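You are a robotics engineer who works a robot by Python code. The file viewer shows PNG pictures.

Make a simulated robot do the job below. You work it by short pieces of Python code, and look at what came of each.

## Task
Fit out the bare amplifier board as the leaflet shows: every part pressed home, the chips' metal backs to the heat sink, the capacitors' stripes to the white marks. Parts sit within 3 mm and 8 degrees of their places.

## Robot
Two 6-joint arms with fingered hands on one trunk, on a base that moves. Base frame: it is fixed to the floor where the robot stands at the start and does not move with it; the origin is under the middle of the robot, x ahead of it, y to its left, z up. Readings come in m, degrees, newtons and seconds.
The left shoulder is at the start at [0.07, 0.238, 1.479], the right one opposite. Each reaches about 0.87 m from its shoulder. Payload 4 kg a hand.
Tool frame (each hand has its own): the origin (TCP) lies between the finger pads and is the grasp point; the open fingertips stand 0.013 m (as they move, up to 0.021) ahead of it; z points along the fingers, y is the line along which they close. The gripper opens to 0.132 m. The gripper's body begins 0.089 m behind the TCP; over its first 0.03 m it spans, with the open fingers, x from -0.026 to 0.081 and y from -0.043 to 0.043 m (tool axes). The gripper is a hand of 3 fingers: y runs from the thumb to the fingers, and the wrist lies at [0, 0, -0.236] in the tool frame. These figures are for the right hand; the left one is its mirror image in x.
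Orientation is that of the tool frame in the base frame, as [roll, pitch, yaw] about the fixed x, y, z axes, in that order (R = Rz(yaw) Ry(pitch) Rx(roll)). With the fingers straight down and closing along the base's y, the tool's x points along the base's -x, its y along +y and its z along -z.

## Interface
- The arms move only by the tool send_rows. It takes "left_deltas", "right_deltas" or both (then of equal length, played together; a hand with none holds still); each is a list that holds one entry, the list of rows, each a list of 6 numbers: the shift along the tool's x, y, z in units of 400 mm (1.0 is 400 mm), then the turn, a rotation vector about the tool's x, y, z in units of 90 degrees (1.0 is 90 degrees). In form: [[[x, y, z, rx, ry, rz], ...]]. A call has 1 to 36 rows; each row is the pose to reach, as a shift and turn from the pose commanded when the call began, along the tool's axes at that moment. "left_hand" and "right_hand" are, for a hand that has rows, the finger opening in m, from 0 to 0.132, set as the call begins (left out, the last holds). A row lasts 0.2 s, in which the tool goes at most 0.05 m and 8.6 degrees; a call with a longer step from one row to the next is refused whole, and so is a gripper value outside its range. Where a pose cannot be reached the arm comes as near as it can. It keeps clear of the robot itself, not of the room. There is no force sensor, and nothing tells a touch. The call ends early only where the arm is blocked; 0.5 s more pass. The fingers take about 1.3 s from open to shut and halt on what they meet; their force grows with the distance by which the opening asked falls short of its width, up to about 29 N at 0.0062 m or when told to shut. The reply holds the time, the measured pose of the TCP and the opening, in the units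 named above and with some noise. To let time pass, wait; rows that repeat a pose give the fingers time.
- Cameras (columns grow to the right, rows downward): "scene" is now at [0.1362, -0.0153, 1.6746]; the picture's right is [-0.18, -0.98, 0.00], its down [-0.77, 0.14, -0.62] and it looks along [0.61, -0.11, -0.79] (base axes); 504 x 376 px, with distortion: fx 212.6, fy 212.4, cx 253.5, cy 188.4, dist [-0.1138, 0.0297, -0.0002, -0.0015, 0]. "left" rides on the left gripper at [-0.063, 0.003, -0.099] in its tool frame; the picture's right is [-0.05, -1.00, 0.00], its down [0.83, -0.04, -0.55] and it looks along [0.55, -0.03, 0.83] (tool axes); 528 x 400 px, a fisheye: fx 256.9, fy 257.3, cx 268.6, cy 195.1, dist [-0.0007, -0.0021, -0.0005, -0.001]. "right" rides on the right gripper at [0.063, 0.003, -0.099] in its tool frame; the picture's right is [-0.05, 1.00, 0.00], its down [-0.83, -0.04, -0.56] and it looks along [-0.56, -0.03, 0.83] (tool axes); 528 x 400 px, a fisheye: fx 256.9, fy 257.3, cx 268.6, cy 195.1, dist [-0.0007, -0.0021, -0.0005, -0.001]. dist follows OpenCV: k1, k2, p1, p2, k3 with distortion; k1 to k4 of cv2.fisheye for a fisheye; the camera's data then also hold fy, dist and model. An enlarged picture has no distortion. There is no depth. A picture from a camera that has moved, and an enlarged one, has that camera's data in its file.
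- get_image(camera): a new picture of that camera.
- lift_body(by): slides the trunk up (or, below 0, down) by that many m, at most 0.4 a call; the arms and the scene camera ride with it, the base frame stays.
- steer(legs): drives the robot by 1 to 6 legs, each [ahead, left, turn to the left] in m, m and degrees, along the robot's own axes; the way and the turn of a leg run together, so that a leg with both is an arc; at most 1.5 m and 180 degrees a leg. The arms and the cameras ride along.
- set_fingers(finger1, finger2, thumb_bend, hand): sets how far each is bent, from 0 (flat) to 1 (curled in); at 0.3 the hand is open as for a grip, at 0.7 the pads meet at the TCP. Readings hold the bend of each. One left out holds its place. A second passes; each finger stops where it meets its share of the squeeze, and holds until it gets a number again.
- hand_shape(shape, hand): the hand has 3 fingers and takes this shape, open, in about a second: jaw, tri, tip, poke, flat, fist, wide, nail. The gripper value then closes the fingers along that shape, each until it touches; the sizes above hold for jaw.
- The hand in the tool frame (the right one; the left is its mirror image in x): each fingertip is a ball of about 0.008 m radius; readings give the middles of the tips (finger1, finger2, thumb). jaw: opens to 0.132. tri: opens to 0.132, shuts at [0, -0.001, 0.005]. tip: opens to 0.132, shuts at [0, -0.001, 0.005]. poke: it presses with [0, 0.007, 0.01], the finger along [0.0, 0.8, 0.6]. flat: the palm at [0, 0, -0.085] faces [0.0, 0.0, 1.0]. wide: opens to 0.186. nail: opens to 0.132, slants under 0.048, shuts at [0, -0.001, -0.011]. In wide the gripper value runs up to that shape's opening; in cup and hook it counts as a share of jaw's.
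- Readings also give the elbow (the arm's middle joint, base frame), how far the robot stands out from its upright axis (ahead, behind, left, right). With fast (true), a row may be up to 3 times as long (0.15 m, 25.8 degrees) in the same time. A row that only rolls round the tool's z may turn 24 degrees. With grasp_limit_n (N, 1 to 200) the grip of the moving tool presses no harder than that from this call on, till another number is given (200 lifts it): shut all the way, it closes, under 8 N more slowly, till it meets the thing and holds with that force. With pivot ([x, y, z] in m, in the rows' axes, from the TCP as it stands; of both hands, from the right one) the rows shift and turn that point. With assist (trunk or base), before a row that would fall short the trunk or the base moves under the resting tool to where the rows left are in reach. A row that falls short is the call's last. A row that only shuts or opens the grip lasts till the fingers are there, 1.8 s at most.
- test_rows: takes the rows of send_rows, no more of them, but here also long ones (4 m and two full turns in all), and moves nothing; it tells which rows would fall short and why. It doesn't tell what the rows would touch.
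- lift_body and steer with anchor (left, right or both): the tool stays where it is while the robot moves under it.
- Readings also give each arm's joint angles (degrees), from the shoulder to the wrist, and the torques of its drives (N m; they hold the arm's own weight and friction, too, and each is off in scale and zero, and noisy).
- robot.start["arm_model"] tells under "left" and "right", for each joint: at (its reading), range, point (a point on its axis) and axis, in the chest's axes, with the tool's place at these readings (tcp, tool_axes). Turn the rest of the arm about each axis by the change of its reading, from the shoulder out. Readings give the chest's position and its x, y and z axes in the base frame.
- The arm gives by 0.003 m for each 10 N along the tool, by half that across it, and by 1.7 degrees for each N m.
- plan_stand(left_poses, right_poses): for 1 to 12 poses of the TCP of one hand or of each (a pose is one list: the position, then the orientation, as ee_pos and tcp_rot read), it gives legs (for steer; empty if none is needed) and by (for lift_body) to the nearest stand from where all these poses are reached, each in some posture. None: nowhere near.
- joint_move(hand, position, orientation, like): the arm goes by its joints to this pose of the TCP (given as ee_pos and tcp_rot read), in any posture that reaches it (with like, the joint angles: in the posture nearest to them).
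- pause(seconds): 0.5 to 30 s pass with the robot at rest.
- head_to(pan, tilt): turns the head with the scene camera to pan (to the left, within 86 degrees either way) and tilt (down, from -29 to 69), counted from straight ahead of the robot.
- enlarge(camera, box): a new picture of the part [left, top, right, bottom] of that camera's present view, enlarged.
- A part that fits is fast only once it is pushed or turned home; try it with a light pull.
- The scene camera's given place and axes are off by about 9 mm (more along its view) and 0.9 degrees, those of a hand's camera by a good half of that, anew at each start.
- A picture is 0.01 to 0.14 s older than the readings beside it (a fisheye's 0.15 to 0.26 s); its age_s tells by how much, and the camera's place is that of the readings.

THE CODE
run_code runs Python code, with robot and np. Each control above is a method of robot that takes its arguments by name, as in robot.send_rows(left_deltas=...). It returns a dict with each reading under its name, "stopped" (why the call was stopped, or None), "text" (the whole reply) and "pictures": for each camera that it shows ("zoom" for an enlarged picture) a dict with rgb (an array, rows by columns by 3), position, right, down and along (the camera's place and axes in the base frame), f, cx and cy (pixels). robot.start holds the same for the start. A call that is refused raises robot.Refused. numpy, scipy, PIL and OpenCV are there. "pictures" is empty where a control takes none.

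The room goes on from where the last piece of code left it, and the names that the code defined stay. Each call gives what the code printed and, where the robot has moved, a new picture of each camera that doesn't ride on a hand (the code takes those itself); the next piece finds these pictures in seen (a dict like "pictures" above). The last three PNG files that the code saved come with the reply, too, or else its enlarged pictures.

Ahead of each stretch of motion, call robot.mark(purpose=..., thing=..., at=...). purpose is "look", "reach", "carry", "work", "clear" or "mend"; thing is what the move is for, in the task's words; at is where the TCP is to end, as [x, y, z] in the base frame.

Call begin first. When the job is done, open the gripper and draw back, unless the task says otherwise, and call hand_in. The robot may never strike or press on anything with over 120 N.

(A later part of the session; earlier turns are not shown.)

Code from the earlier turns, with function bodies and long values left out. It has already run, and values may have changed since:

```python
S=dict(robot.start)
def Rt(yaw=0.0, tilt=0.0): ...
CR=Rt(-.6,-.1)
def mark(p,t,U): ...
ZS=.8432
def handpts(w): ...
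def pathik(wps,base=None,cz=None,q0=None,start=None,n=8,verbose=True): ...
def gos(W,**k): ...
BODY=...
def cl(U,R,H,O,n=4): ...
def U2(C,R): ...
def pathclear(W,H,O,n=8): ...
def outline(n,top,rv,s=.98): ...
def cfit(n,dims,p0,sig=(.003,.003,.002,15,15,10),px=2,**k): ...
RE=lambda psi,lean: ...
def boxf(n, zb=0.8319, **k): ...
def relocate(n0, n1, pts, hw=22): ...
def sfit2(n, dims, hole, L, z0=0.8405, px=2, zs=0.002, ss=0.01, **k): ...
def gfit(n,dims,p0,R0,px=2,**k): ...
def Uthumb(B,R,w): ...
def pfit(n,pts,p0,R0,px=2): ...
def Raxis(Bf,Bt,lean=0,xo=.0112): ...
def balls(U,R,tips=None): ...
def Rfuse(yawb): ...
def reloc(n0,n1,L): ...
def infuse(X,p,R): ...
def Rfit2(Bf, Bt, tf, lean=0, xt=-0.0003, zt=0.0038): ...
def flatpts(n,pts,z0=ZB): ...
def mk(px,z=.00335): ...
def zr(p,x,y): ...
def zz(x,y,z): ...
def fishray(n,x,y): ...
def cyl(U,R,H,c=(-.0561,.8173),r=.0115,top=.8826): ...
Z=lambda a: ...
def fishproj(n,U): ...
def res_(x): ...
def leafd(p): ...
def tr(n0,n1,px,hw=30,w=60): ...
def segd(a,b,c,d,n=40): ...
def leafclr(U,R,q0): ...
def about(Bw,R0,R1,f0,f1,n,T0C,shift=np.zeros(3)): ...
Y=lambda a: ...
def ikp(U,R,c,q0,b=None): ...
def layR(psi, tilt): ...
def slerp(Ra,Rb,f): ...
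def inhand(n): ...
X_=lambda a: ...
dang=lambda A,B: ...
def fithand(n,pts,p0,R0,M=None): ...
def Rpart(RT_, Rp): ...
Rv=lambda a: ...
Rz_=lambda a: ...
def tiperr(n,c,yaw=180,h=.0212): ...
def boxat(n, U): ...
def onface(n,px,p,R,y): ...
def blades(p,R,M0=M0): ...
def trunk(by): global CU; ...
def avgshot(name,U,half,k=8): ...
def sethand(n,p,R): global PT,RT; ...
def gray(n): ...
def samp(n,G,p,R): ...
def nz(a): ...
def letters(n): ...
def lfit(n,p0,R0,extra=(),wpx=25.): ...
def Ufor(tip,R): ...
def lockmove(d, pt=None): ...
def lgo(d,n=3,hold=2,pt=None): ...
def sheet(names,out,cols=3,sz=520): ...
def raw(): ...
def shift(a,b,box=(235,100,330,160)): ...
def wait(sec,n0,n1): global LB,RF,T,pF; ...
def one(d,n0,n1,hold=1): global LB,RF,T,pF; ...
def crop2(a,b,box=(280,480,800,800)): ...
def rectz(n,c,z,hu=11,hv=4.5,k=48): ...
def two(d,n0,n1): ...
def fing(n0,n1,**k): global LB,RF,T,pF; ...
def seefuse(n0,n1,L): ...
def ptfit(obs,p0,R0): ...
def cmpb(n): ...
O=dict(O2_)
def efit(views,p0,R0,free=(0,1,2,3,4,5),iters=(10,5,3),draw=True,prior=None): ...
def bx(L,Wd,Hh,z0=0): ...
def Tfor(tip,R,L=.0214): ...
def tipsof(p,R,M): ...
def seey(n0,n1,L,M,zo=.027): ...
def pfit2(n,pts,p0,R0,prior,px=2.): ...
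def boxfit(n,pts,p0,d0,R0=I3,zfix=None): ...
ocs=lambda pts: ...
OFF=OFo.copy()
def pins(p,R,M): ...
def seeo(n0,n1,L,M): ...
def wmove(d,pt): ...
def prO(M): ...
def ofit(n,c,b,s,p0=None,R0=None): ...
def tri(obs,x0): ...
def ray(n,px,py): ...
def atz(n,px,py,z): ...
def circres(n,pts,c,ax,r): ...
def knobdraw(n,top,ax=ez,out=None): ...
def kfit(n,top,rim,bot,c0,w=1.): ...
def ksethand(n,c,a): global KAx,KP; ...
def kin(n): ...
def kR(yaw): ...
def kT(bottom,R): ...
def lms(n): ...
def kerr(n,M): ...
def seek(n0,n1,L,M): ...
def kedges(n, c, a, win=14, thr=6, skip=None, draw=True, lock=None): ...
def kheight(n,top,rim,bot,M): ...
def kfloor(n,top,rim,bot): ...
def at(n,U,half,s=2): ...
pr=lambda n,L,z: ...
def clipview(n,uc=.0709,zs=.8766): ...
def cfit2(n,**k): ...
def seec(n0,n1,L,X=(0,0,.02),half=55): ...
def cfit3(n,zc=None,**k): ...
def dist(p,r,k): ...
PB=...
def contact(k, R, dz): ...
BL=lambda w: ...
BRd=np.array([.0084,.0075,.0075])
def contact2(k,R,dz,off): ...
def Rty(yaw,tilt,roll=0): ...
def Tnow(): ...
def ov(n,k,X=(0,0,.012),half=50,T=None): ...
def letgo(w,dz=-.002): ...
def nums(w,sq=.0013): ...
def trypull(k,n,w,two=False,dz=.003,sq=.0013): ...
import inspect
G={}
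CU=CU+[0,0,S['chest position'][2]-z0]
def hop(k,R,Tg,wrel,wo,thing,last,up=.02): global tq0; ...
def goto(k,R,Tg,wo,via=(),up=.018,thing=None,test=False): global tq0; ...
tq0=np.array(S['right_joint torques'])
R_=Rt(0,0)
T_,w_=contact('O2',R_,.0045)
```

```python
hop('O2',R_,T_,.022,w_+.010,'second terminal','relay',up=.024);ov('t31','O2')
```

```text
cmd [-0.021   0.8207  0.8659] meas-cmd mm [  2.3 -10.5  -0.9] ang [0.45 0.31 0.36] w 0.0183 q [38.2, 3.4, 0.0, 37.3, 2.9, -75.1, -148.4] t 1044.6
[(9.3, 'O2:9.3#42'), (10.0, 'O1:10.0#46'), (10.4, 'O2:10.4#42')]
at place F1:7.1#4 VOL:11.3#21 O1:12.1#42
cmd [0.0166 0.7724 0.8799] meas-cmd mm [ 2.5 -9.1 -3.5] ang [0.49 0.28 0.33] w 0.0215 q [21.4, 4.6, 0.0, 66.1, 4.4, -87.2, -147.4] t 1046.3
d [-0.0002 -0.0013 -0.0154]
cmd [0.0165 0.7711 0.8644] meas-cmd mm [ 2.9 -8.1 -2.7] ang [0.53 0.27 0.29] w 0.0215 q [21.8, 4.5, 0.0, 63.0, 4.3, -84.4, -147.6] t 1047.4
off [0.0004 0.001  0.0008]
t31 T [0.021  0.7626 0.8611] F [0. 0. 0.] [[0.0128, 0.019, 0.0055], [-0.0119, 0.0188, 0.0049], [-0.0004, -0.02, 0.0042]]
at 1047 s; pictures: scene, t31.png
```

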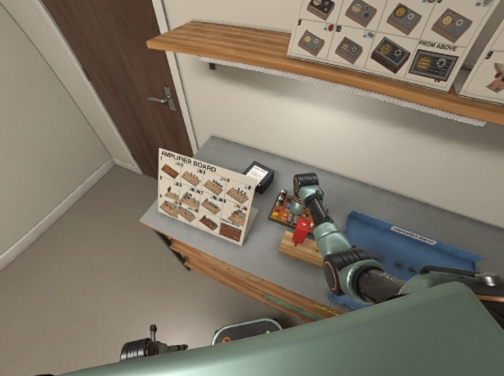

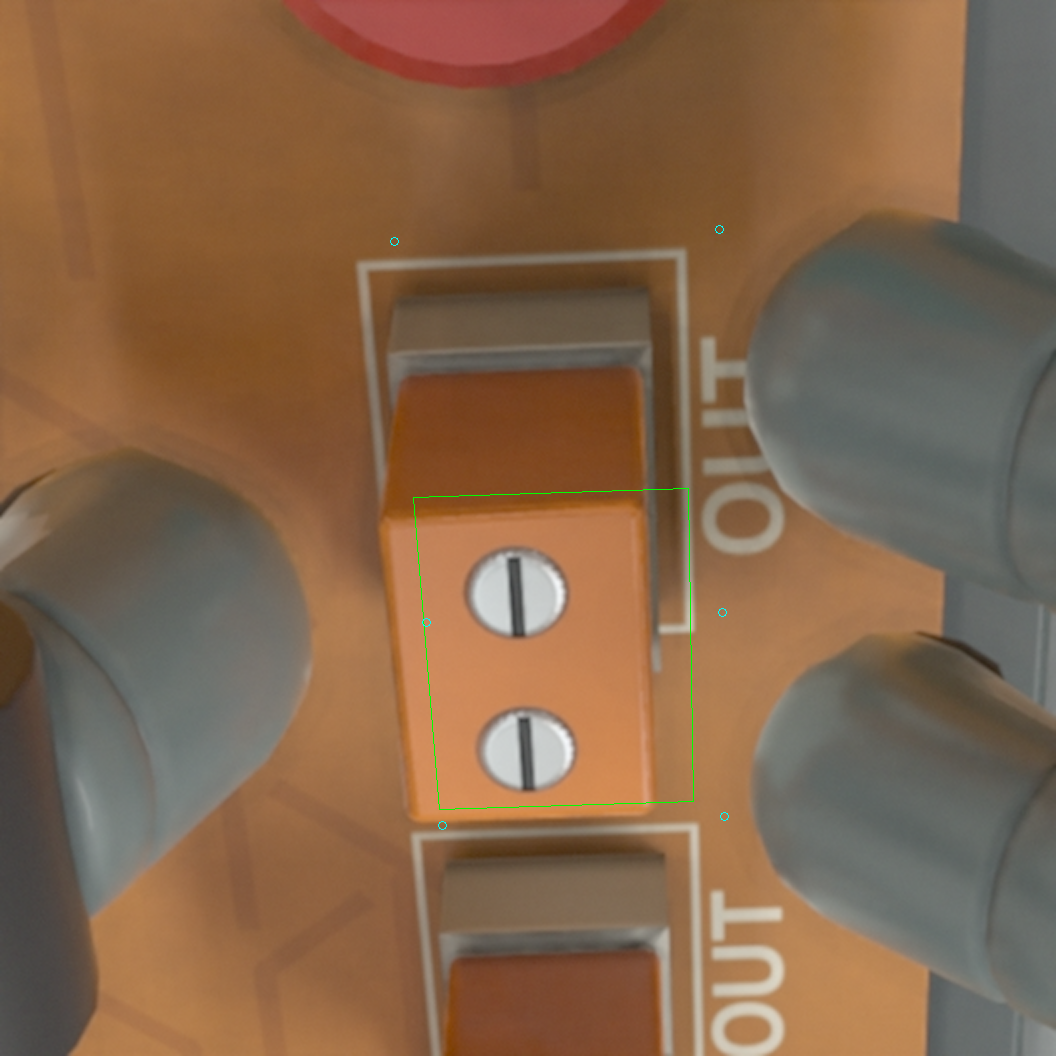

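```python
trypull('O2','t32',w_,dz=.0045,sq=.0018)
```

```text
tips [[0.0121, 0.013, 0.0052], [-0.0122, 0.0145, 0.0049], [0.0001, -0.0143, 0.004]] [0.67, 0.66, 0.67] w 0.0153 t 1048.7
t32a T [0.021  0.7627 0.861 ] F [ 1.2 -0.9  1.2] [[0.0121, 0.013, 0.0052], [-0.0115, 0.0132, 0.0051], [-0.0004, -0.0136, 0.0048]]
cmd [0.0165 0.7711 0.8689] meas-cmd mm [ 2.8 -8.4 -2. ] ang [0.52 0.33 0.31] w 0.0149 q [21.5, 4.5, 0.0, 64.3, 4.3, -85.5, -147.6] t 1050.5
t32b T [0.021  0.7623 0.8663] F [ 1.2 -0.4  0.4] [[0.0117, 0.0137, 0.0049], [-0.0115, 0.0132, 0.0051], [-0.0004, -0.0136, 0.0048]]
rose [ 0.0214 -0.3387  5.2222]
at 1050 s; pictures: scene, t32a.png, t32b.png
```

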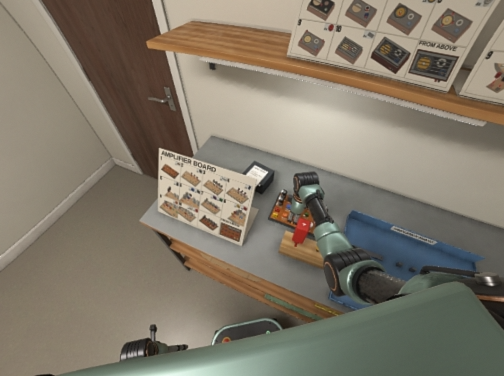

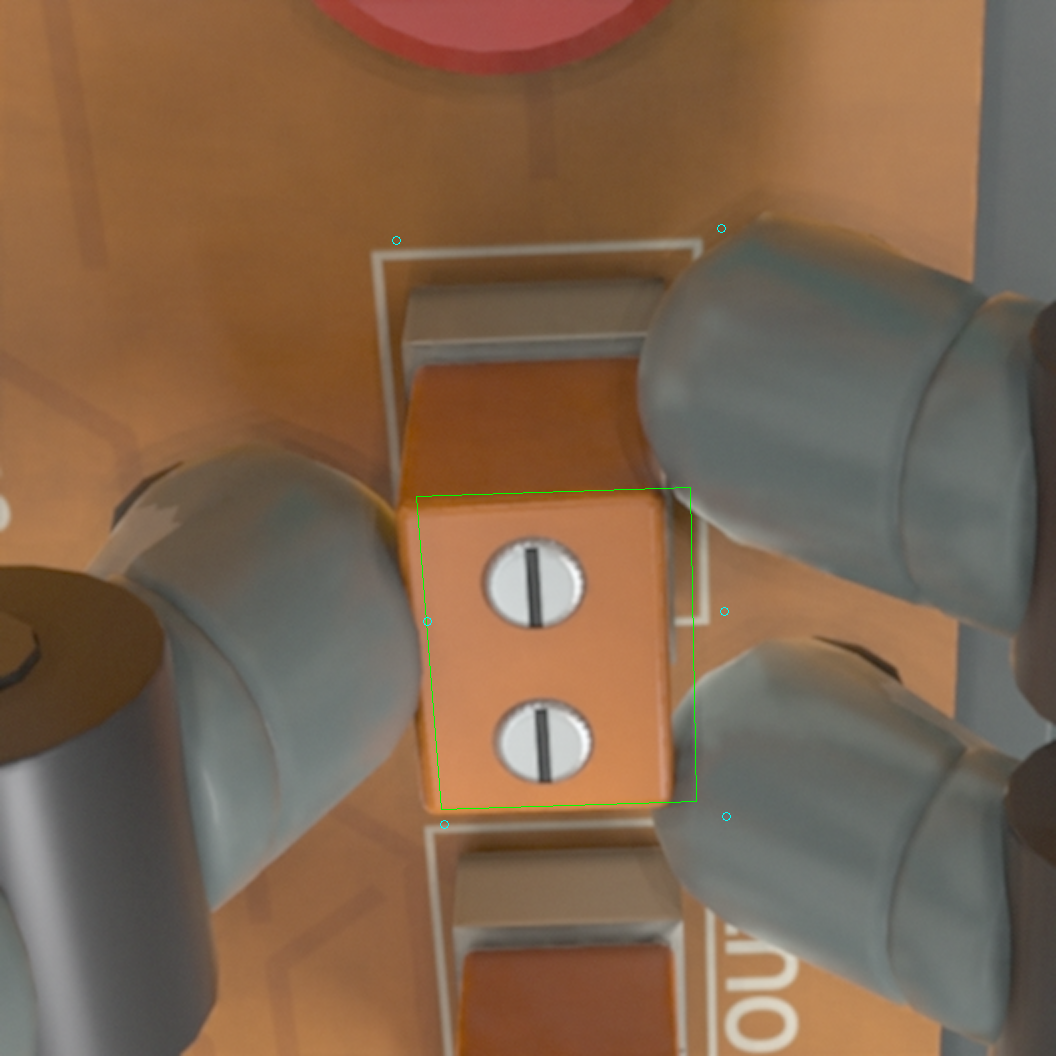

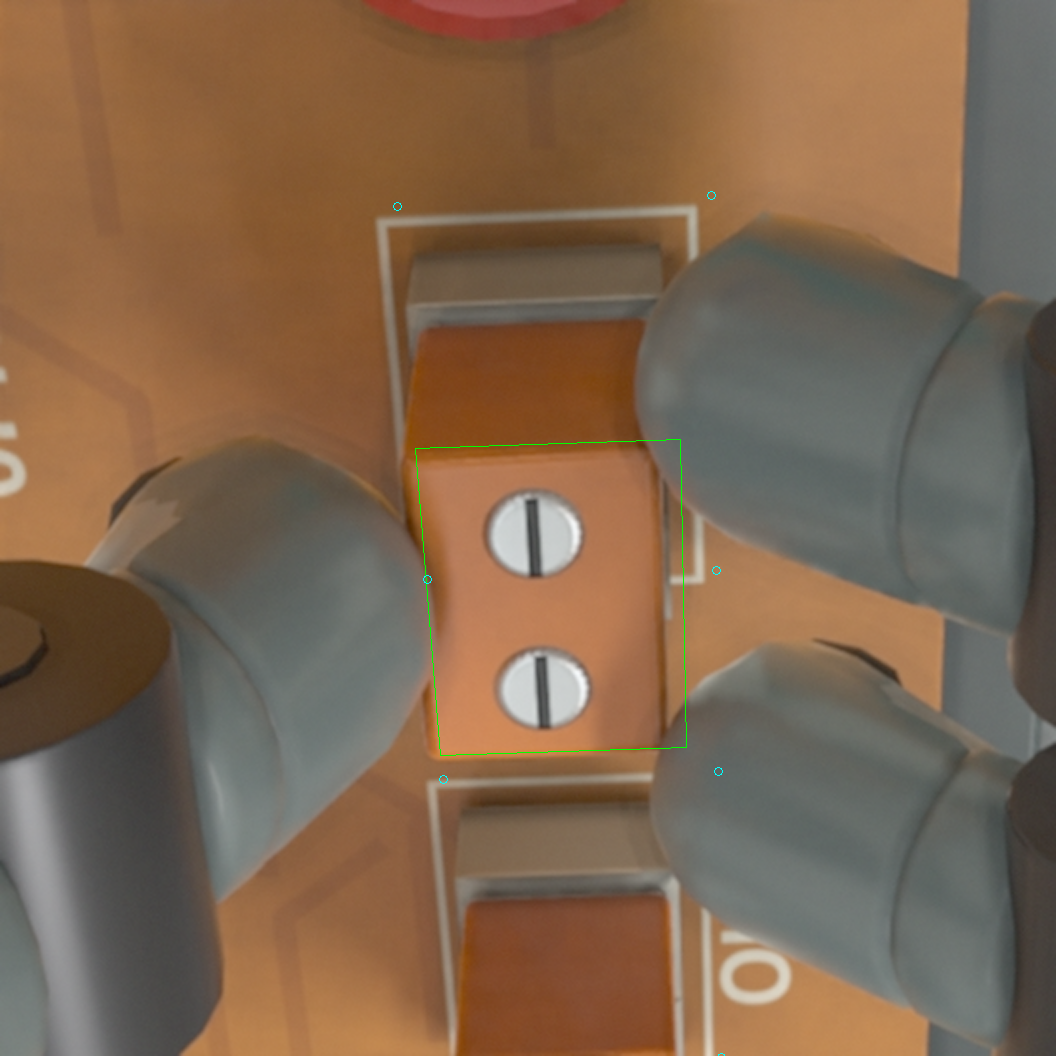

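```python
SKIP=['O2']
R_=Rt(0,0);T_,w_=contact('O1',R_,.006);G['O1']=(R_,T_,w_);print(T_,w_)
goto('O1',R_,T_,w_+.009,via=[(CU+[0,0,.016],CR)],test=True)
assert float(cl(T_,R_,np.vstack([handpts(w_+.009),BODY]),{a:b for a,b in O.items() if a!='O1'},1).split(':')[1].split('#')[0])>3.5
hop('O1',R_,T_,.020,w_+.009,'first terminal','second terminal',up=.016);ov('t33','O1')
```

```text
[-0.0175  0.7615  0.8588] 0.01171794729843831
 at [0.016 0.771 0.885] q [  23.    5.    0.   64.    4.  -88. -147.] err 0.0 clr 0.054 elbow [0.184 0.506 1.164]
 at [-0.022  0.77   0.891] q [  28.    1.    0.   59.    1.  -87. -146.] err 0.0 clr 0.063 elbow [0.154 0.511 1.176]
 at [-0.022  0.77   0.879] q [  28.    1.    0.   56.    1.  -84. -146.] err 0.0 clr 0.056 elbow [0.153 0.513 1.177]
 at [-0.022  0.77   0.861] q [  29.    1.    0.   51.    1.  -80. -146.] err 0.0 clr 0.045 elbow [0.15  0.517 1.181]
 min [  23.    1.    0.   51.    1.  -88. -147.] max [  29.    5.    0.   64.    4.  -80. -146.] maxstep 2.0 err 0.0 clr 0.045
[(7.8, 'O1:7.8#21'), (8.9, 'O1:8.9#21'), (10.1, 'O1:10.1#21')]
at place RL:9.2#5 A1:10.2#42 board:10.7#21
cmd [0.0165 0.7711 0.8699] meas-cmd mm [ 3.5 -8.  -1.9] ang [0.48 0.26 0.35] w 0.018 q [21.4, 4.6, 0.0, 64.7, 4.4, -85.7, -147.6] t 1051.4
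[(7.8, 'O1:7.8#21'), (8.9, 'O1:8.9#21'), (10.1, 'O1:10.1#21')]
at place RL:9.2#5 A1:10.2#42 board:10.7#21
cmd [-0.0227  0.7699  0.8794] meas-cmd mm [  4.4 -10.2  -1.6] ang [0.45 0.32 0.3 ] w 0.0189 q [25.2, 0.6, 0.0, 61.1, 0.6, -85.9, -145.9] t 1052.8
d [-0.0009  0.0023 -0.0183]
cmd [-0.0236  0.7722  0.8611] meas-cmd mm [ 2.8 -9.2 -1.4] ang [0.44 0.23 0.28] w 0.0189 q [27.2, 0.6, 0.0, 54.6, 0.7, -81.4, -146.0] t 1053.9
off [-0.0016  0.001   0.0002]
t33 T [-0.0191  0.7626  0.859 ] F [0. 0. 0.] [[0.0112, 0.018, 0.0047], [-0.012, 0.0181, 0.0057], [-0.0003, -0.0187, 0.0052]]
at 1054 s; pictures: scene, t33.png
```

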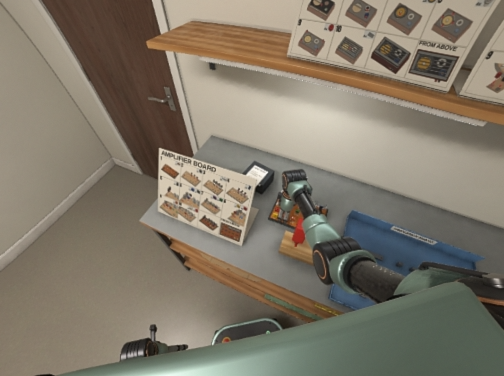

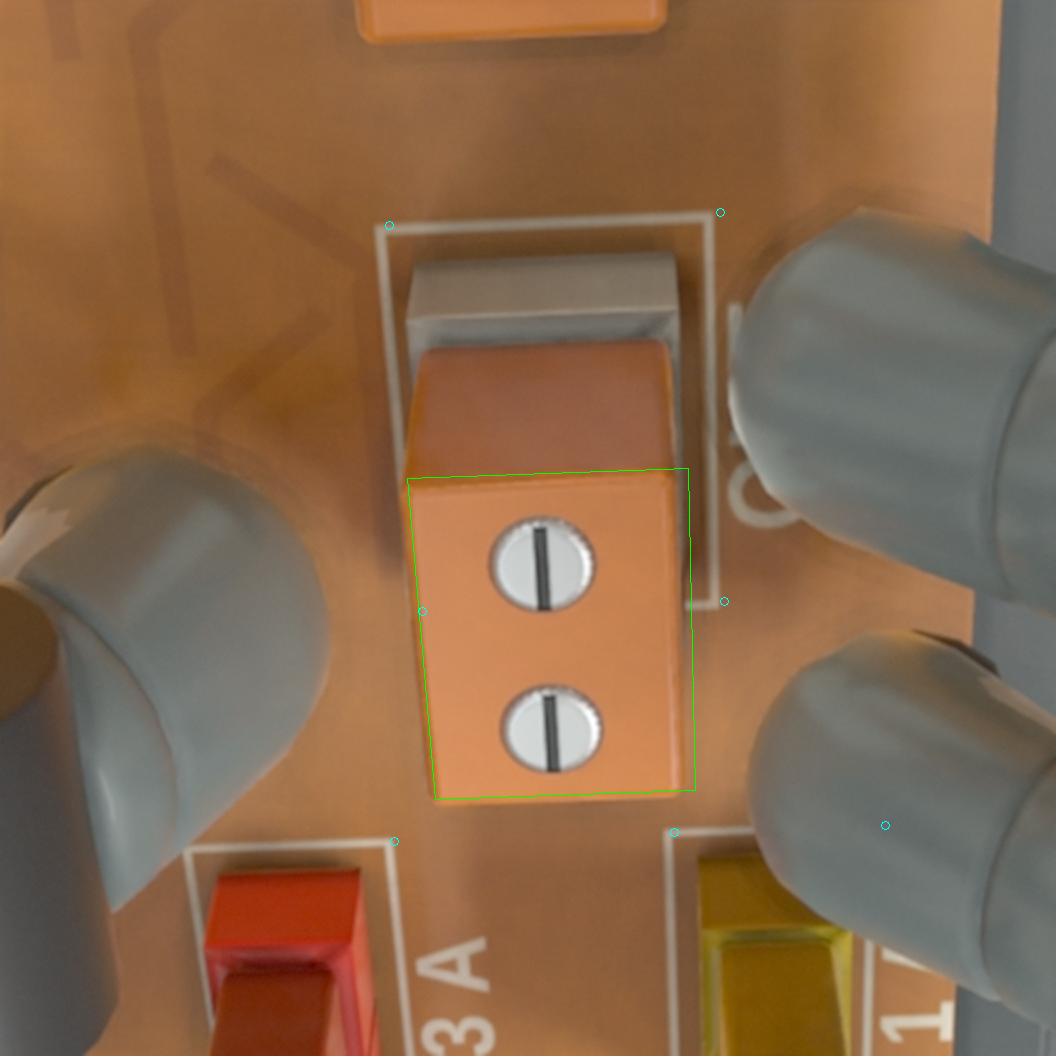

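```python
trypull('O1','t34',w_,dz=.0045,sq=.0025)
```

```text
tips [[0.012, 0.014, 0.0051], [-0.0125, 0.0142, 0.0058], [-0.0001, -0.0132, 0.0043]] [0.66, 0.66, 0.68] w 0.0154 t 1055.2
t34a T [-0.0191  0.7623  0.8595] F [-1.5  0.1 -1.5] [[0.012, 0.014, 0.0051], [-0.0122, 0.013, 0.0057], [0.0005, -0.0132, 0.0042]]
cmd [-0.0236  0.7722  0.8656] meas-cmd mm [ 3.4 -9.2 -1.5] ang [0.5  0.26 0.33] w 0.0144 q [26.7, 0.7, 0.0, 56.1, 0.7, -82.3, -146.0] t 1056.5
t34b T [-0.0185  0.7626  0.8634] F [1.2 0.2 2.8] [[0.0114, 0.014, 0.0068], [-0.0122, 0.013, 0.0057], [0.0005, -0.0132, 0.0042]]
rose [0.6189 0.2873 3.8559]
at 1057 s; pictures: scene, t34a.png, t34b.png
```

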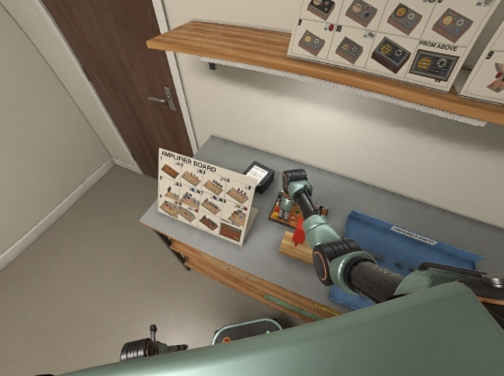

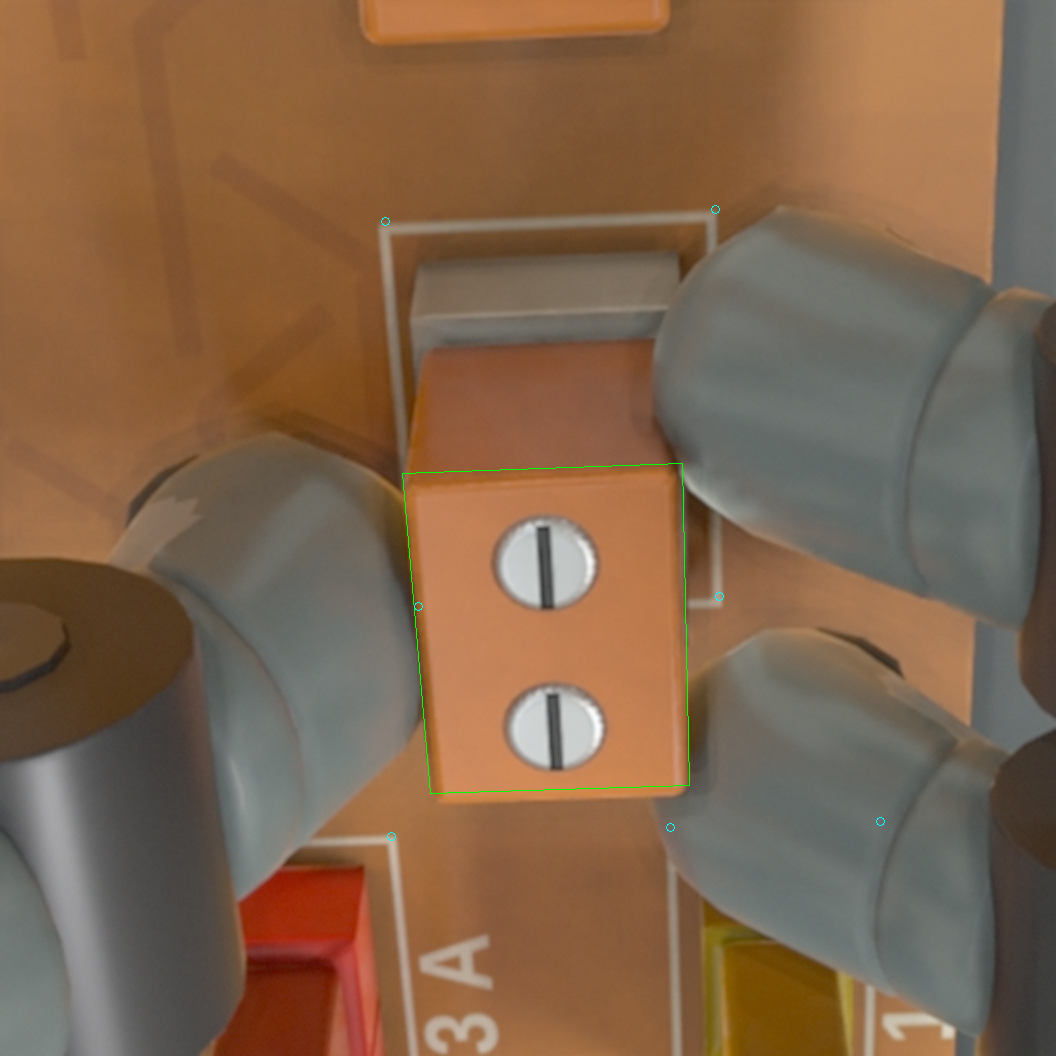

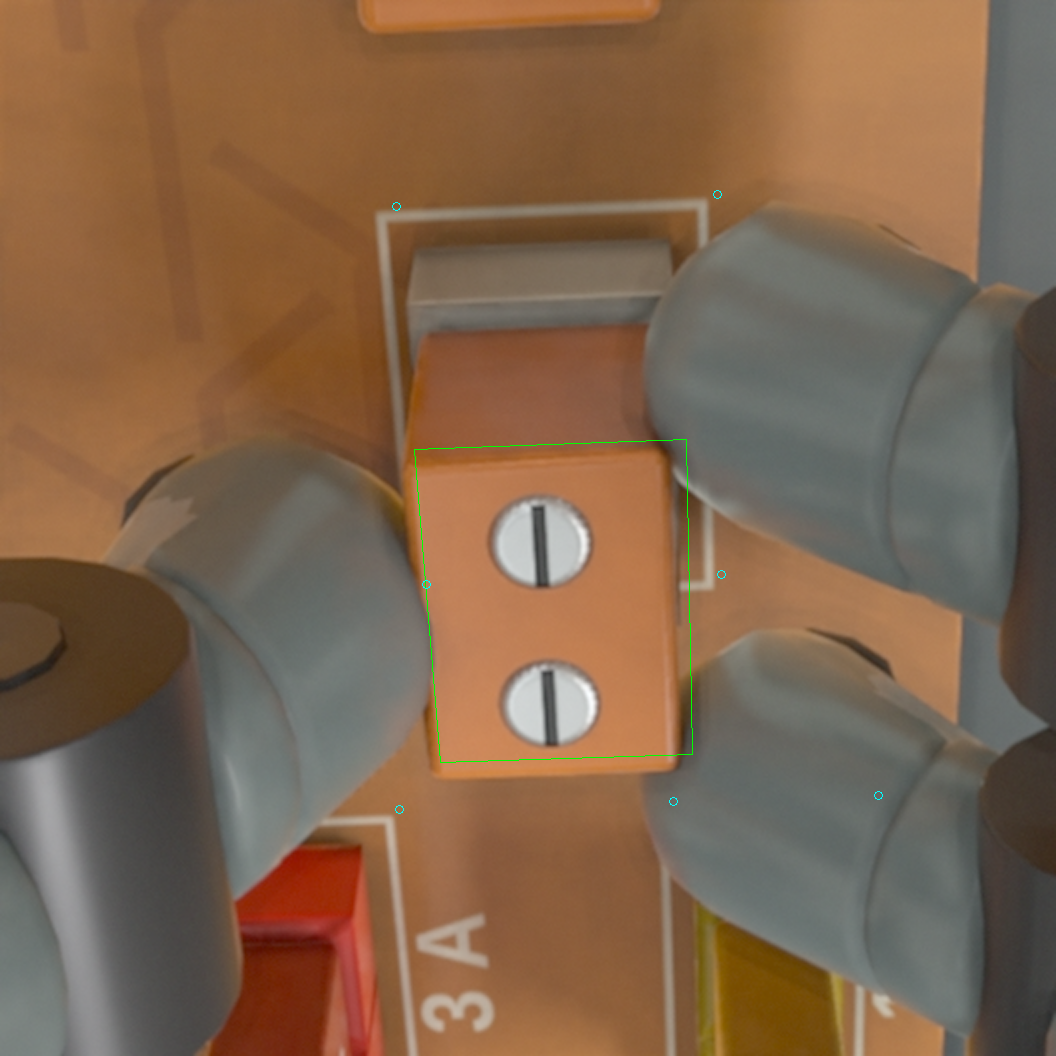

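```python
for k in('A3','A1'):
    (u,v),l,t,top=PB[k];O[k]=(np.array([u-l/2,v-t/2,.8]),np.array([u+l/2,v+t/2,top]));O['s'+k]=(np.array([u-.0115,v-.005,.8]),np.array([u+.0115,v+.005,ZS]))
print(type(O['RL']),O['RL'])
for k in('A3','A1'):
  Ok={a:b for a,b in O.items() if a not in(k,)};res=[]
  for yw in(-52,-44,-36,-28):
   for ti in(-5,0,5,10):
    for ro in(-5,0,5,10):
     for off in(-.003,0,.003):
        R_=Rty(yw,ti,ro);T_,w_,d_,B_=contact2(k,R_,.003,off)
        if d_[2]<0: continue
        s=cl(T_,R_,np.vstack([handpts(w_+.007),BODY]),Ok,2);res.append((float(s.split(':')[1].split('#')[0]),(yw,ti,ro),off,T_.round(4),round(w_,4),(d_*1000).round(1),(B_[:,2]).round(4),s))
  res.sort(key=lambda t:-t[0])
  for r_ in res[:8]: print(k,r_)
```

```text
<class 'tuple'> ((np.float64(-0.026049999999999997), np.float64(0.80395), 0.8), (np.float64(-0.0065499999999999985), np.float64(0.81885), 0.86))
A3 (2.1, (-52, 5, 10), 0.003, array([-0.0577,  0.7837,  0.8603]), np.float64(0.0048), array([-0. , -0. ,  0.7]), array([0.855 , 0.8537, 0.8579]), 'C2:2.1#4 A1:2.2#24')
A3 (1.4, (-52, 5, 5), 0.003, array([-0.0582,  0.7837,  0.8596]), np.float64(0.0048), array([-0. , -0. ,  0.9]), array([0.855 , 0.8529, 0.8558]), 'A1:1.4#24 C2:1.6#5')
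A3 (1.4, (-52, 10, 10), -0.003, array([-0.0636,  0.7832,  0.8597]), np.float64(0.0054), array([0. , 0. , 6.1]), array([0.855 , 0.8518, 0.8576]), 'C2:1.4#6 A1:2.4#24')
A3 (0.9, (-52, 0, 10), 0.003, array([-0.0578,  0.7841,  0.8603]), np.float64(0.0045), array([-0. , -0. ,  0.8]), array([0.8544, 0.855 , 0.8576]), 'C2:0.9#4 A1:3.8#23')
A3 (0.9, (-52, 10, 10), 0, array([-0.0606,  0.7832,  0.8597]), np.float64(0.0054), array([0. , 0. , 3.3]), array([0.855 , 0.8518, 0.8576]), 'A1:0.9#24 C2:2.4#4')
A3 (0.8, (-52, 5, 10), 0, array([-0.0607,  0.7837,  0.8603]), np.float64(0.0048), array([-0. , -0. ,  3.3]), array([0.855 , 0.8537, 0.8579]), 'C2:0.8#5 A1:2.6#24')
A3 (0.7, (-52, 5, 0), 0.003, array([-0.0587,  0.7837,  0.8589]), np.float64(0.0048), array([-0., -0.,  1.]), array([0.855 , 0.852 , 0.8537]), 'C2:0.7#6 A1:0.8#24')
A3 (0.7, (-52, 10, 0), 0, array([-0.0617,  0.7832,  0.8582]), np.float64(0.0054), array([0. , 0. , 3.7]), array([0.855 , 0.85  , 0.8533]), 'A1:0.7#24 C2:0.9#8')
A1 (4.3, (-52, 5, 10), 0.003, array([-0.0576,  0.7535,  0.8603]), np.float64(0.0048), array([-0. , -0. ,  0.7]), array([0.855 , 0.8537, 0.8579]), 'A3:4.3#1 O1:4.3#5')
A1 (4.2, (-52, 5, 5), 0.003, array([-0.0581,  0.7535,  0.8596]), np.float64(0.0048), array([-0. , -0. ,  0.9]), array([0.855 , 0.8529, 0.8558]), 'A3:4.2#1 sA1:5.4#21')
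A1 (4.2, (-52, 10, 10), 0, array([-0.0605,  0.753 ,  0.8597]), np.float64(0.0054), array([0. , 0. , 3.3]), array([0.855 , 0.8518, 0.8576]), 'A3:4.2#1 sA1:4.7#21')
A1 (4.1, (-52, 5, 0), 0.003, array([-0.0586,  0.7535,  0.8589]), np.float64(0.0048), array([-0., -0.,  1.]), array([0.855 , 0.852 , 0.8537]), 'A3:4.1#1 sA1:4.6#21')
A1 (4.1, (-52, 10, 10), 0.003, array([-0.0575,  0.753 ,  0.8597]), np.float64(0.0054), array([0. , 0. , 0.7]), array([0.855 , 0.8518, 0.8576]), 'O1:4.1#4 sA1:4.7#21')
A1 (4.0, (-52, 10, 10), -0.003, array([-0.0635,  0.753 ,  0.8597]), np.float64(0.0054), array([0. , 0. , 6.1]), array([0.855 , 0.8518, 0.8576]), 'A3:4.0#2 sA1:4.7#21')
A1 (3.8, (-52, 10, 5), -0.003, array([-0.0641,  0.753 ,  0.859 ]), np.float64(0.0054), array([0. , 0. , 6.3]), array([0.855 , 0.8509, 0.8555]), 'sA1:3.8#21 A3:4.2#2')
A1 (3.8, (-52, 10, 5), 0, array([-0.0611,  0.753 ,  0.859 ]), np.float64(0.0054), array([0. , 0. , 3.6]), array([0.855 , 0.8509, 0.8555]), 'sA1:3.8#21 A3:4.2#1')
at 1057 s; pictures: none, as the robot has not moved
```

```python
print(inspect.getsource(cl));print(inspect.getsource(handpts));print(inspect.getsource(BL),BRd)
O2_={a:b for a,b in O.items() if a!='C2'};c=(np.array(O['C2'][0])+np.array(O['C2'][1]))[:2]/2;print(c)
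O2_['sC2']=(np.array(O['C2'][0]),np.r_[O['C2'][1][:2],ZS])
for i,a in enumerate(np.radians([12,28,45,62,78])):
    h=.0102*np.array([np.cos(a),np.sin(a)]);O2_['C2%d'%i]=(np.r_[c-h,.8],np.r_[c+h,.882])
k='A3';Ok={a:b for a,b in O2_.items() if a not in(k,)};res=[]
for yw in(-60,-52,-44):
   for ti in(0,3,5,10):
    for ro in(5,10,15):
     for off in(0,.003):
      for dz in(.002,.003):
        R_=Rty(yw,ti,ro);T_,w_,d_,B_=contact2(k,R_,dz,off)
        if d_[2]<0: continue
        s=cl(T_,R_,np.vstack([handpts(w_+.007),BODY]),Ok,2);res.append((float(s.split(':')[1].split('#')[0]),(yw,ti,ro),off,dz,T_.round(4),round(w_,4),(d_*1000).round(1),(B_[:,2]).round(4),s))
res.sort(key=lambda t:-t[0])
for r_ in res[:14]: print(k,r_)
```

```text
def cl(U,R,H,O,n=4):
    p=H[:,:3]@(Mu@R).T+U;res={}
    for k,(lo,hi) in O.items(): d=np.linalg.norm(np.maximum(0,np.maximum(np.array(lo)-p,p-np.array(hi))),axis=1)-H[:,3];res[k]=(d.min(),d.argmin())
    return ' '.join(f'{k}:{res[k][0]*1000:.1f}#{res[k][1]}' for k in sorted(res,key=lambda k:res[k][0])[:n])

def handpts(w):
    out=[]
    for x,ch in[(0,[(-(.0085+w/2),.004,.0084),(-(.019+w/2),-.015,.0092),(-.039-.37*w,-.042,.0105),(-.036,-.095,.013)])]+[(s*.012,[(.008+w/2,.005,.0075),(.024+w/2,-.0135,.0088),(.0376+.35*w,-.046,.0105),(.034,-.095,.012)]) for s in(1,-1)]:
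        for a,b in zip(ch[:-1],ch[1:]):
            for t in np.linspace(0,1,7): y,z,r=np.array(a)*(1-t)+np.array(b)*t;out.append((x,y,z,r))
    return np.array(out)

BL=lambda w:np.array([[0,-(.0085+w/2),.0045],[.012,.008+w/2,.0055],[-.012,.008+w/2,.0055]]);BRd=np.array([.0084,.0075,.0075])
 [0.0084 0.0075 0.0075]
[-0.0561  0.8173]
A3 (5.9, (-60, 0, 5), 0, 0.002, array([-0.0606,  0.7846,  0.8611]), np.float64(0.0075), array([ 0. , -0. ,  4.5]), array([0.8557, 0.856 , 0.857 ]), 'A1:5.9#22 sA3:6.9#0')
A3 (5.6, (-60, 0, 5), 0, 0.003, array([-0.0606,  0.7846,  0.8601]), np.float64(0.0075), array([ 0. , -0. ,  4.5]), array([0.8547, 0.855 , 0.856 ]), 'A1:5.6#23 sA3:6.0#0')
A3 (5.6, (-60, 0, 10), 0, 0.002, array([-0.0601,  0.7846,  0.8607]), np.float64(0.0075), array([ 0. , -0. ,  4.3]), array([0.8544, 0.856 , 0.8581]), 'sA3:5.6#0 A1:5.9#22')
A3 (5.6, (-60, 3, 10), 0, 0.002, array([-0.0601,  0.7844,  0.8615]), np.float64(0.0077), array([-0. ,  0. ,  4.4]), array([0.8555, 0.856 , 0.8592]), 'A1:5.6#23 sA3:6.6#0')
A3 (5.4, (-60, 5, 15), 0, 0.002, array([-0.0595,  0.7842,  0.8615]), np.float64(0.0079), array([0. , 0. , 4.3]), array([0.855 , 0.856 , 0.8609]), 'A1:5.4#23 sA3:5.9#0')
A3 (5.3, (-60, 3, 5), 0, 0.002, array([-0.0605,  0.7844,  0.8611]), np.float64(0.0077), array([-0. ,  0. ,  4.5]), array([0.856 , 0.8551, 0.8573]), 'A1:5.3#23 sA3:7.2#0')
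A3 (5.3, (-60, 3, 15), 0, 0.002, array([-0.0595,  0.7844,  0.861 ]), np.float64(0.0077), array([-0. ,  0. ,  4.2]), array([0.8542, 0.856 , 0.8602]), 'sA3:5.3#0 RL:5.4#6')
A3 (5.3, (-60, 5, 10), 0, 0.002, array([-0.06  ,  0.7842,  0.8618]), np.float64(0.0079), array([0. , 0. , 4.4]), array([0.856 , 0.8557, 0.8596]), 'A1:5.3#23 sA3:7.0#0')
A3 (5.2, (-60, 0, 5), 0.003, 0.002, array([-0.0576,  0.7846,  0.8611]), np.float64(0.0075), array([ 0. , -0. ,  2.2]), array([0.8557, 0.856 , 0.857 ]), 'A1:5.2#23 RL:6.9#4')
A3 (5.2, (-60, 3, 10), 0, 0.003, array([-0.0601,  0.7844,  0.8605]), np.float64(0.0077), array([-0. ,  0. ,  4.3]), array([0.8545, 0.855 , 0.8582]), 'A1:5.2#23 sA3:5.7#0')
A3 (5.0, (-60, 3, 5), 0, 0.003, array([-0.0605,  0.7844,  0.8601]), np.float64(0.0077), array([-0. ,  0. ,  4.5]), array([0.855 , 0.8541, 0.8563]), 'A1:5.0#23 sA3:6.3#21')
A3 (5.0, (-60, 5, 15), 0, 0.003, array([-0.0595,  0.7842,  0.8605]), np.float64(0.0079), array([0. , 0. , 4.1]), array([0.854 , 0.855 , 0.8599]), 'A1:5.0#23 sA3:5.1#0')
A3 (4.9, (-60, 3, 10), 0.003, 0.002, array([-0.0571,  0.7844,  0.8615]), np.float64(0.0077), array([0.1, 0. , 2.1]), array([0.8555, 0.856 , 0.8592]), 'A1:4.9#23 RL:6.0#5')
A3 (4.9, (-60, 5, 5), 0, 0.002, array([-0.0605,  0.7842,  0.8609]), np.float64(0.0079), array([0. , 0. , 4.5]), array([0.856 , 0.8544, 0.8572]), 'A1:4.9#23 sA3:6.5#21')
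at 1057 s; pictures: none, as the robot has not moved
```

```python
for yw in(-52,-44):
    for r_ in [x for x in res if x[1][0]==yw][:5]: print(r_)
O.clear();O.update(O2_)
SKIP=['O1']
R_=Rty(-52,3,10);T_,w_,d_,B_=contact2('A3',R_,.003,.0);print(T_,w_)
goto('A3',R_,T_,w_+.007,via=[(CU+[0,0,.022],CR)],up=.026,test=True)
```

```text
(4.5, (-52, 0, 15), 0, 0.002, array([-0.0603,  0.7841,  0.8611]), np.float64(0.0045), array([-0. , -0. ,  3.2]), array([0.8546, 0.856 , 0.8598]), 'A1:4.5#23 C23:5.4#3')
(4.5, (-52, 0, 15), 0.003, 0.002, array([-0.0573,  0.7841,  0.8611]), np.float64(0.0045), array([-0. , -0. ,  0.7]), array([0.8546, 0.856 , 0.8598]), 'A1:4.5#23 RL:5.1#6')
(4.3, (-52, 0, 10), 0, 0.002, array([-0.0608,  0.7841,  0.8613]), np.float64(0.0045), array([-0. , -0. ,  3.4]), array([0.8554, 0.856 , 0.8586]), 'A1:4.3#23 C23:5.1#3')
(4.3, (-52, 0, 10), 0.003, 0.002, array([-0.0578,  0.7841,  0.8613]), np.float64(0.0045), array([-0. , -0. ,  0.8]), array([0.8554, 0.856 , 0.8586]), 'A1:4.3#23 sA3:6.6#0')
(4.1, (-52, 0, 5), 0, 0.002, array([-0.0612,  0.7841,  0.8612]), np.float64(0.0045), array([-0. , -0. ,  3.5]), array([0.856 , 0.8558, 0.8571]), 'A1:4.1#23 C22:4.4#6')
(3.6, (-44, 0, 15), 0.003, 0.002, array([-0.0578,  0.7835,  0.8618]), np.float64(0.0031), array([ 0. , -0. ,  0.1]), array([0.8557, 0.856 , 0.8605]), 'A1:3.6#23 C23:4.7#3')
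(3.3, (-44, 0, 10), 0.003, 0.002, array([-0.0584,  0.7835,  0.8616]), np.float64(0.0031), array([-0. ,  0. ,  0.1]), array([0.856 , 0.8559, 0.8589]), 'A1:3.3#23 C22:4.1#5')
(3.0, (-44, 0, 15), 0, 0.002, array([-0.0608,  0.7835,  0.8618]), np.float64(0.0031), array([ 0. , -0. ,  2.9]), array([0.8557, 0.856 , 0.8605]), 'C23:3.0#4 C22:3.1#6')
(3.0, (-44, 0, 15), 0, 0.003, array([-0.0608,  0.7835,  0.8608]), np.float64(0.0031), array([ 0. , -0. ,  2.7]), array([0.8547, 0.855 , 0.8595]), 'C23:3.0#4 C22:3.1#6')
(2.9, (-44, 0, 5), 0.003, 0.002, array([-0.0588,  0.7835,  0.8611]), np.float64(0.0031), array([ 0. , -0. ,  0.2]), array([0.856 , 0.8554, 0.8569]), 'A1:2.9#23 C22:3.0#6')
[-0.0607  0.7839  0.8606] 0.004659386804688311
 at [-0.024  0.772  0.888] q [  29.    1.    0.   57.    1.  -86. -146.] err 0.0 clr 0.061 elbow [0.152 0.514 1.178]
 at [-0.066  0.793  0.901] q [ 30.   1.   0.  56.   8. -78. -95.] err 0.0 clr 0.071 elbow [0.15  0.521 1.183]
 at [-0.066  0.793  0.889] q [ 31.   1.   0.  53.   8. -76. -95.] err 0.0 clr 0.064 elbow [0.149 0.523 1.185]
 at [-0.066  0.793  0.863] q [ 33.   1.   0.  45.   8. -70. -96.] err 0.0 clr 0.05 elbow [0.143 0.53  1.191]
 min [  29.    1.    0.   45.    1.  -86. -146.] max [ 33.   2.   0.  57.   8. -70. -95.] maxstep 17.0 err 0.0 clr 0.05
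[(6.3, 'C24:6.3#1'), (6.5, 'C24:6.5#0'), (6.7, 'C24:6.7#0')]
at place A1:3.3#23 C23:5.6#3 C22:6.0#4
at 1057 s; pictures: none, as the robot has not moved
```

```python
R_=Rty(-52,0,10);T_,w_,d_,B_=contact2('A3',R_,.003,.001);G['A3']=(R_,T_,w_);print(T_,w_)
def goto(k,R,Tg,wo,via=(),up=.018,thing=None,test=False):
    global tq0
    off=Tnow()-CU;Hh=np.vstack([handpts(wo),BODY]);Ok={a:b for a,b in O.items() if a not in SKIP}
    W=list(via)+[(Tg-off+[0,0,up+.016],R),(Tg-off+[0,0,up],R)];pathik(W+[(Tg-off,R)],n=3,verbose=test)
    sv=OFF.copy();OFF[:]=off;pc=pathclear([(np.array(a)+off,b) for a,b in W],Hh,Ok);print(pc);OFF[:]=sv
    print('at place',cl(Tg,R,Hh,{a:b for a,b in O.items() if a!=k},3))
    if test: return
    assert pc[0][0]>1.5
    mark('reach',thing or k,Tg);gos(W,grip=wo,step=.022,blend=.008,hold=1)
    d=Tg-Tnow();print('d',d);assert np.abs(d[:2]).max()<.008
    gos([(CU+d*[1,1,.25],R),(CU+d,R)],n=3,blend=.002,hold=2);tq0=np.array(S['right_joint torques']);print('off',Tnow()-Tg)
mark('clear','first terminal',Tnow()+[0,0,.022])
gos([(CU+[0,0,.001],CR)],n=1,grip=.020,hold=1)
goto('A3',R_,T_,w_+.0075,via=[(CU+[0,0,.024],CR)],up=.022,thing='red fuse');ov('t35','A3')
```

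```text
[-0.0598  0.7841  0.8603] 0.004524331502087829
cmd [-0.0236  0.7722  0.8666] meas-cmd mm [ 3.1 -9.2 -0.5] ang [0.46 0.34 0.28] w 0.0151 q [26.7, 0.6, 0.0, 56.6, 0.6, -82.8, -145.9] t 1057.4
[(5.7, 'C23:5.7#2'), (5.9, 'C23:5.9#2'), (6.2, 'C23:6.2#1')]
at place A1:3.7#23 C23:5.5#3 C22:5.7#4
cmd [-0.0645  0.7937  0.8835] meas-cmd mm [  2.  -10.4  -1.8] ang [-51.16  -4.38   9.49] w 0.0113 q [30.5, 1.8, 0.0, 52.8, 10.1, -77.6, -96.3] t 1061.7
d [ 0.001   0.0013 -0.0207]
cmd [-0.0635  0.7949  0.8627] meas-cmd mm [ 1.2 -9.1  0.6] ang [-51.11  -4.38   9.47] w 0.0113 q [32.7, 1.9, 0.0, 45.7, 10.4, -72.7, -97.3] t 1062.7
off [-0.0008  0.0013  0.0024]
t35 T [-0.0606  0.7855  0.8626] F [0. 0. 0.] [[0.0115, 0.0139, 0.0046], [-0.012, 0.0141, 0.0051], [-0.0001, -0.0147, 0.0042]]
at 1063 s; pictures: scene, t35.png
```

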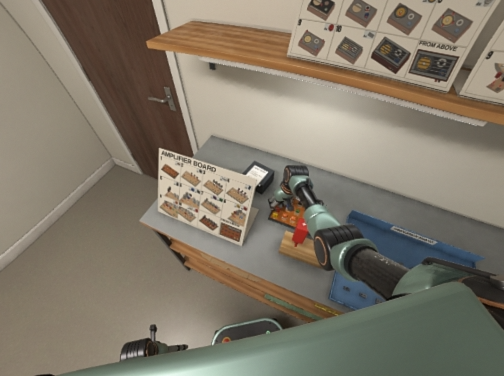

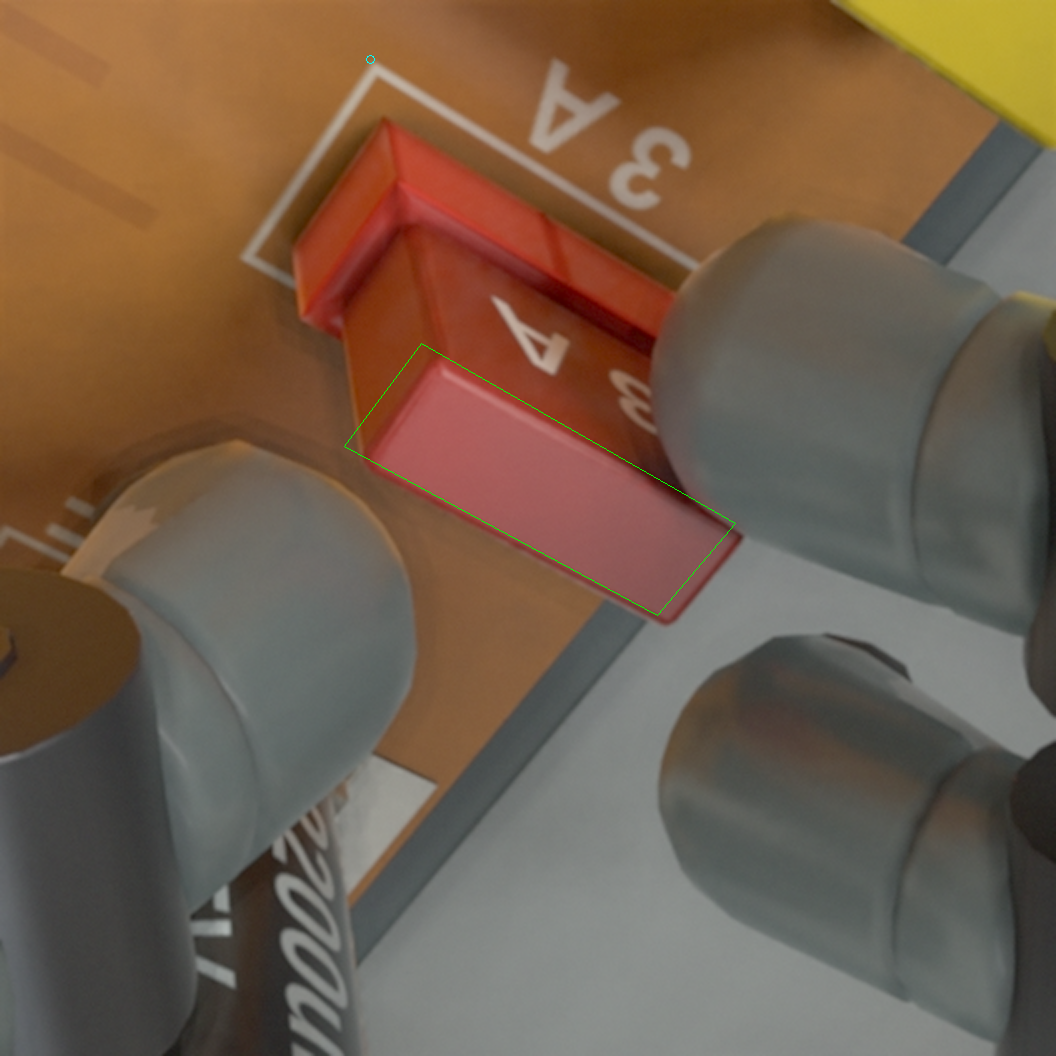

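```python
gos([(CU+[0,-.001,-.0025],CR)],n=1,hold=1);tq0=np.array(S['right_joint torques'])
trypull('A3','t36',w_,two=True,dz=.004,sq=.002)
```

```text
cmd [-0.0635  0.7939  0.8602] meas-cmd mm [ 1.5 -9.5 -1.1] ang [-51.16  -4.55   9.42] w 0.0113 q [32.6, 1.8, 0.0, 45.1, 10.4, -72.2, -97.4] t 1063.2
tips [[0.0123, 0.0098, 0.0055], [-0.012, 0.0141, 0.0051], [-0.0002, -0.0095, 0.0047]] [0.68, 0.66, 0.7] w 0.0076 t 1064.5
t36a T [-0.0604  0.7845  0.8585] F [ 0.3 -0.7  0.3] [[0.0123, 0.0098, 0.0055], [-0.012, 0.0141, 0.0051], [0.0002, -0.0097, 0.004]]
cmd [-0.0635  0.7939  0.8642] meas-cmd mm [ 2.1 -9.4 -1.5] ang [-51.12  -4.48   9.51] w 0.0074 q [32.1, 1.9, 0.0, 46.8, 10.4, -73.2, -97.3] t 1065.8
t36b T [-0.0597  0.7841  0.8621] F [ 1.9 -0.5  2.1] [[0.0123, 0.0098, 0.0055], [-0.012, 0.0141, 0.0051], [0.0002, -0.0097, 0.004]]
rose [ 0.6392 -0.3937  3.5806]
at 1066 s; pictures: scene, t36a.png, t36b.png
```

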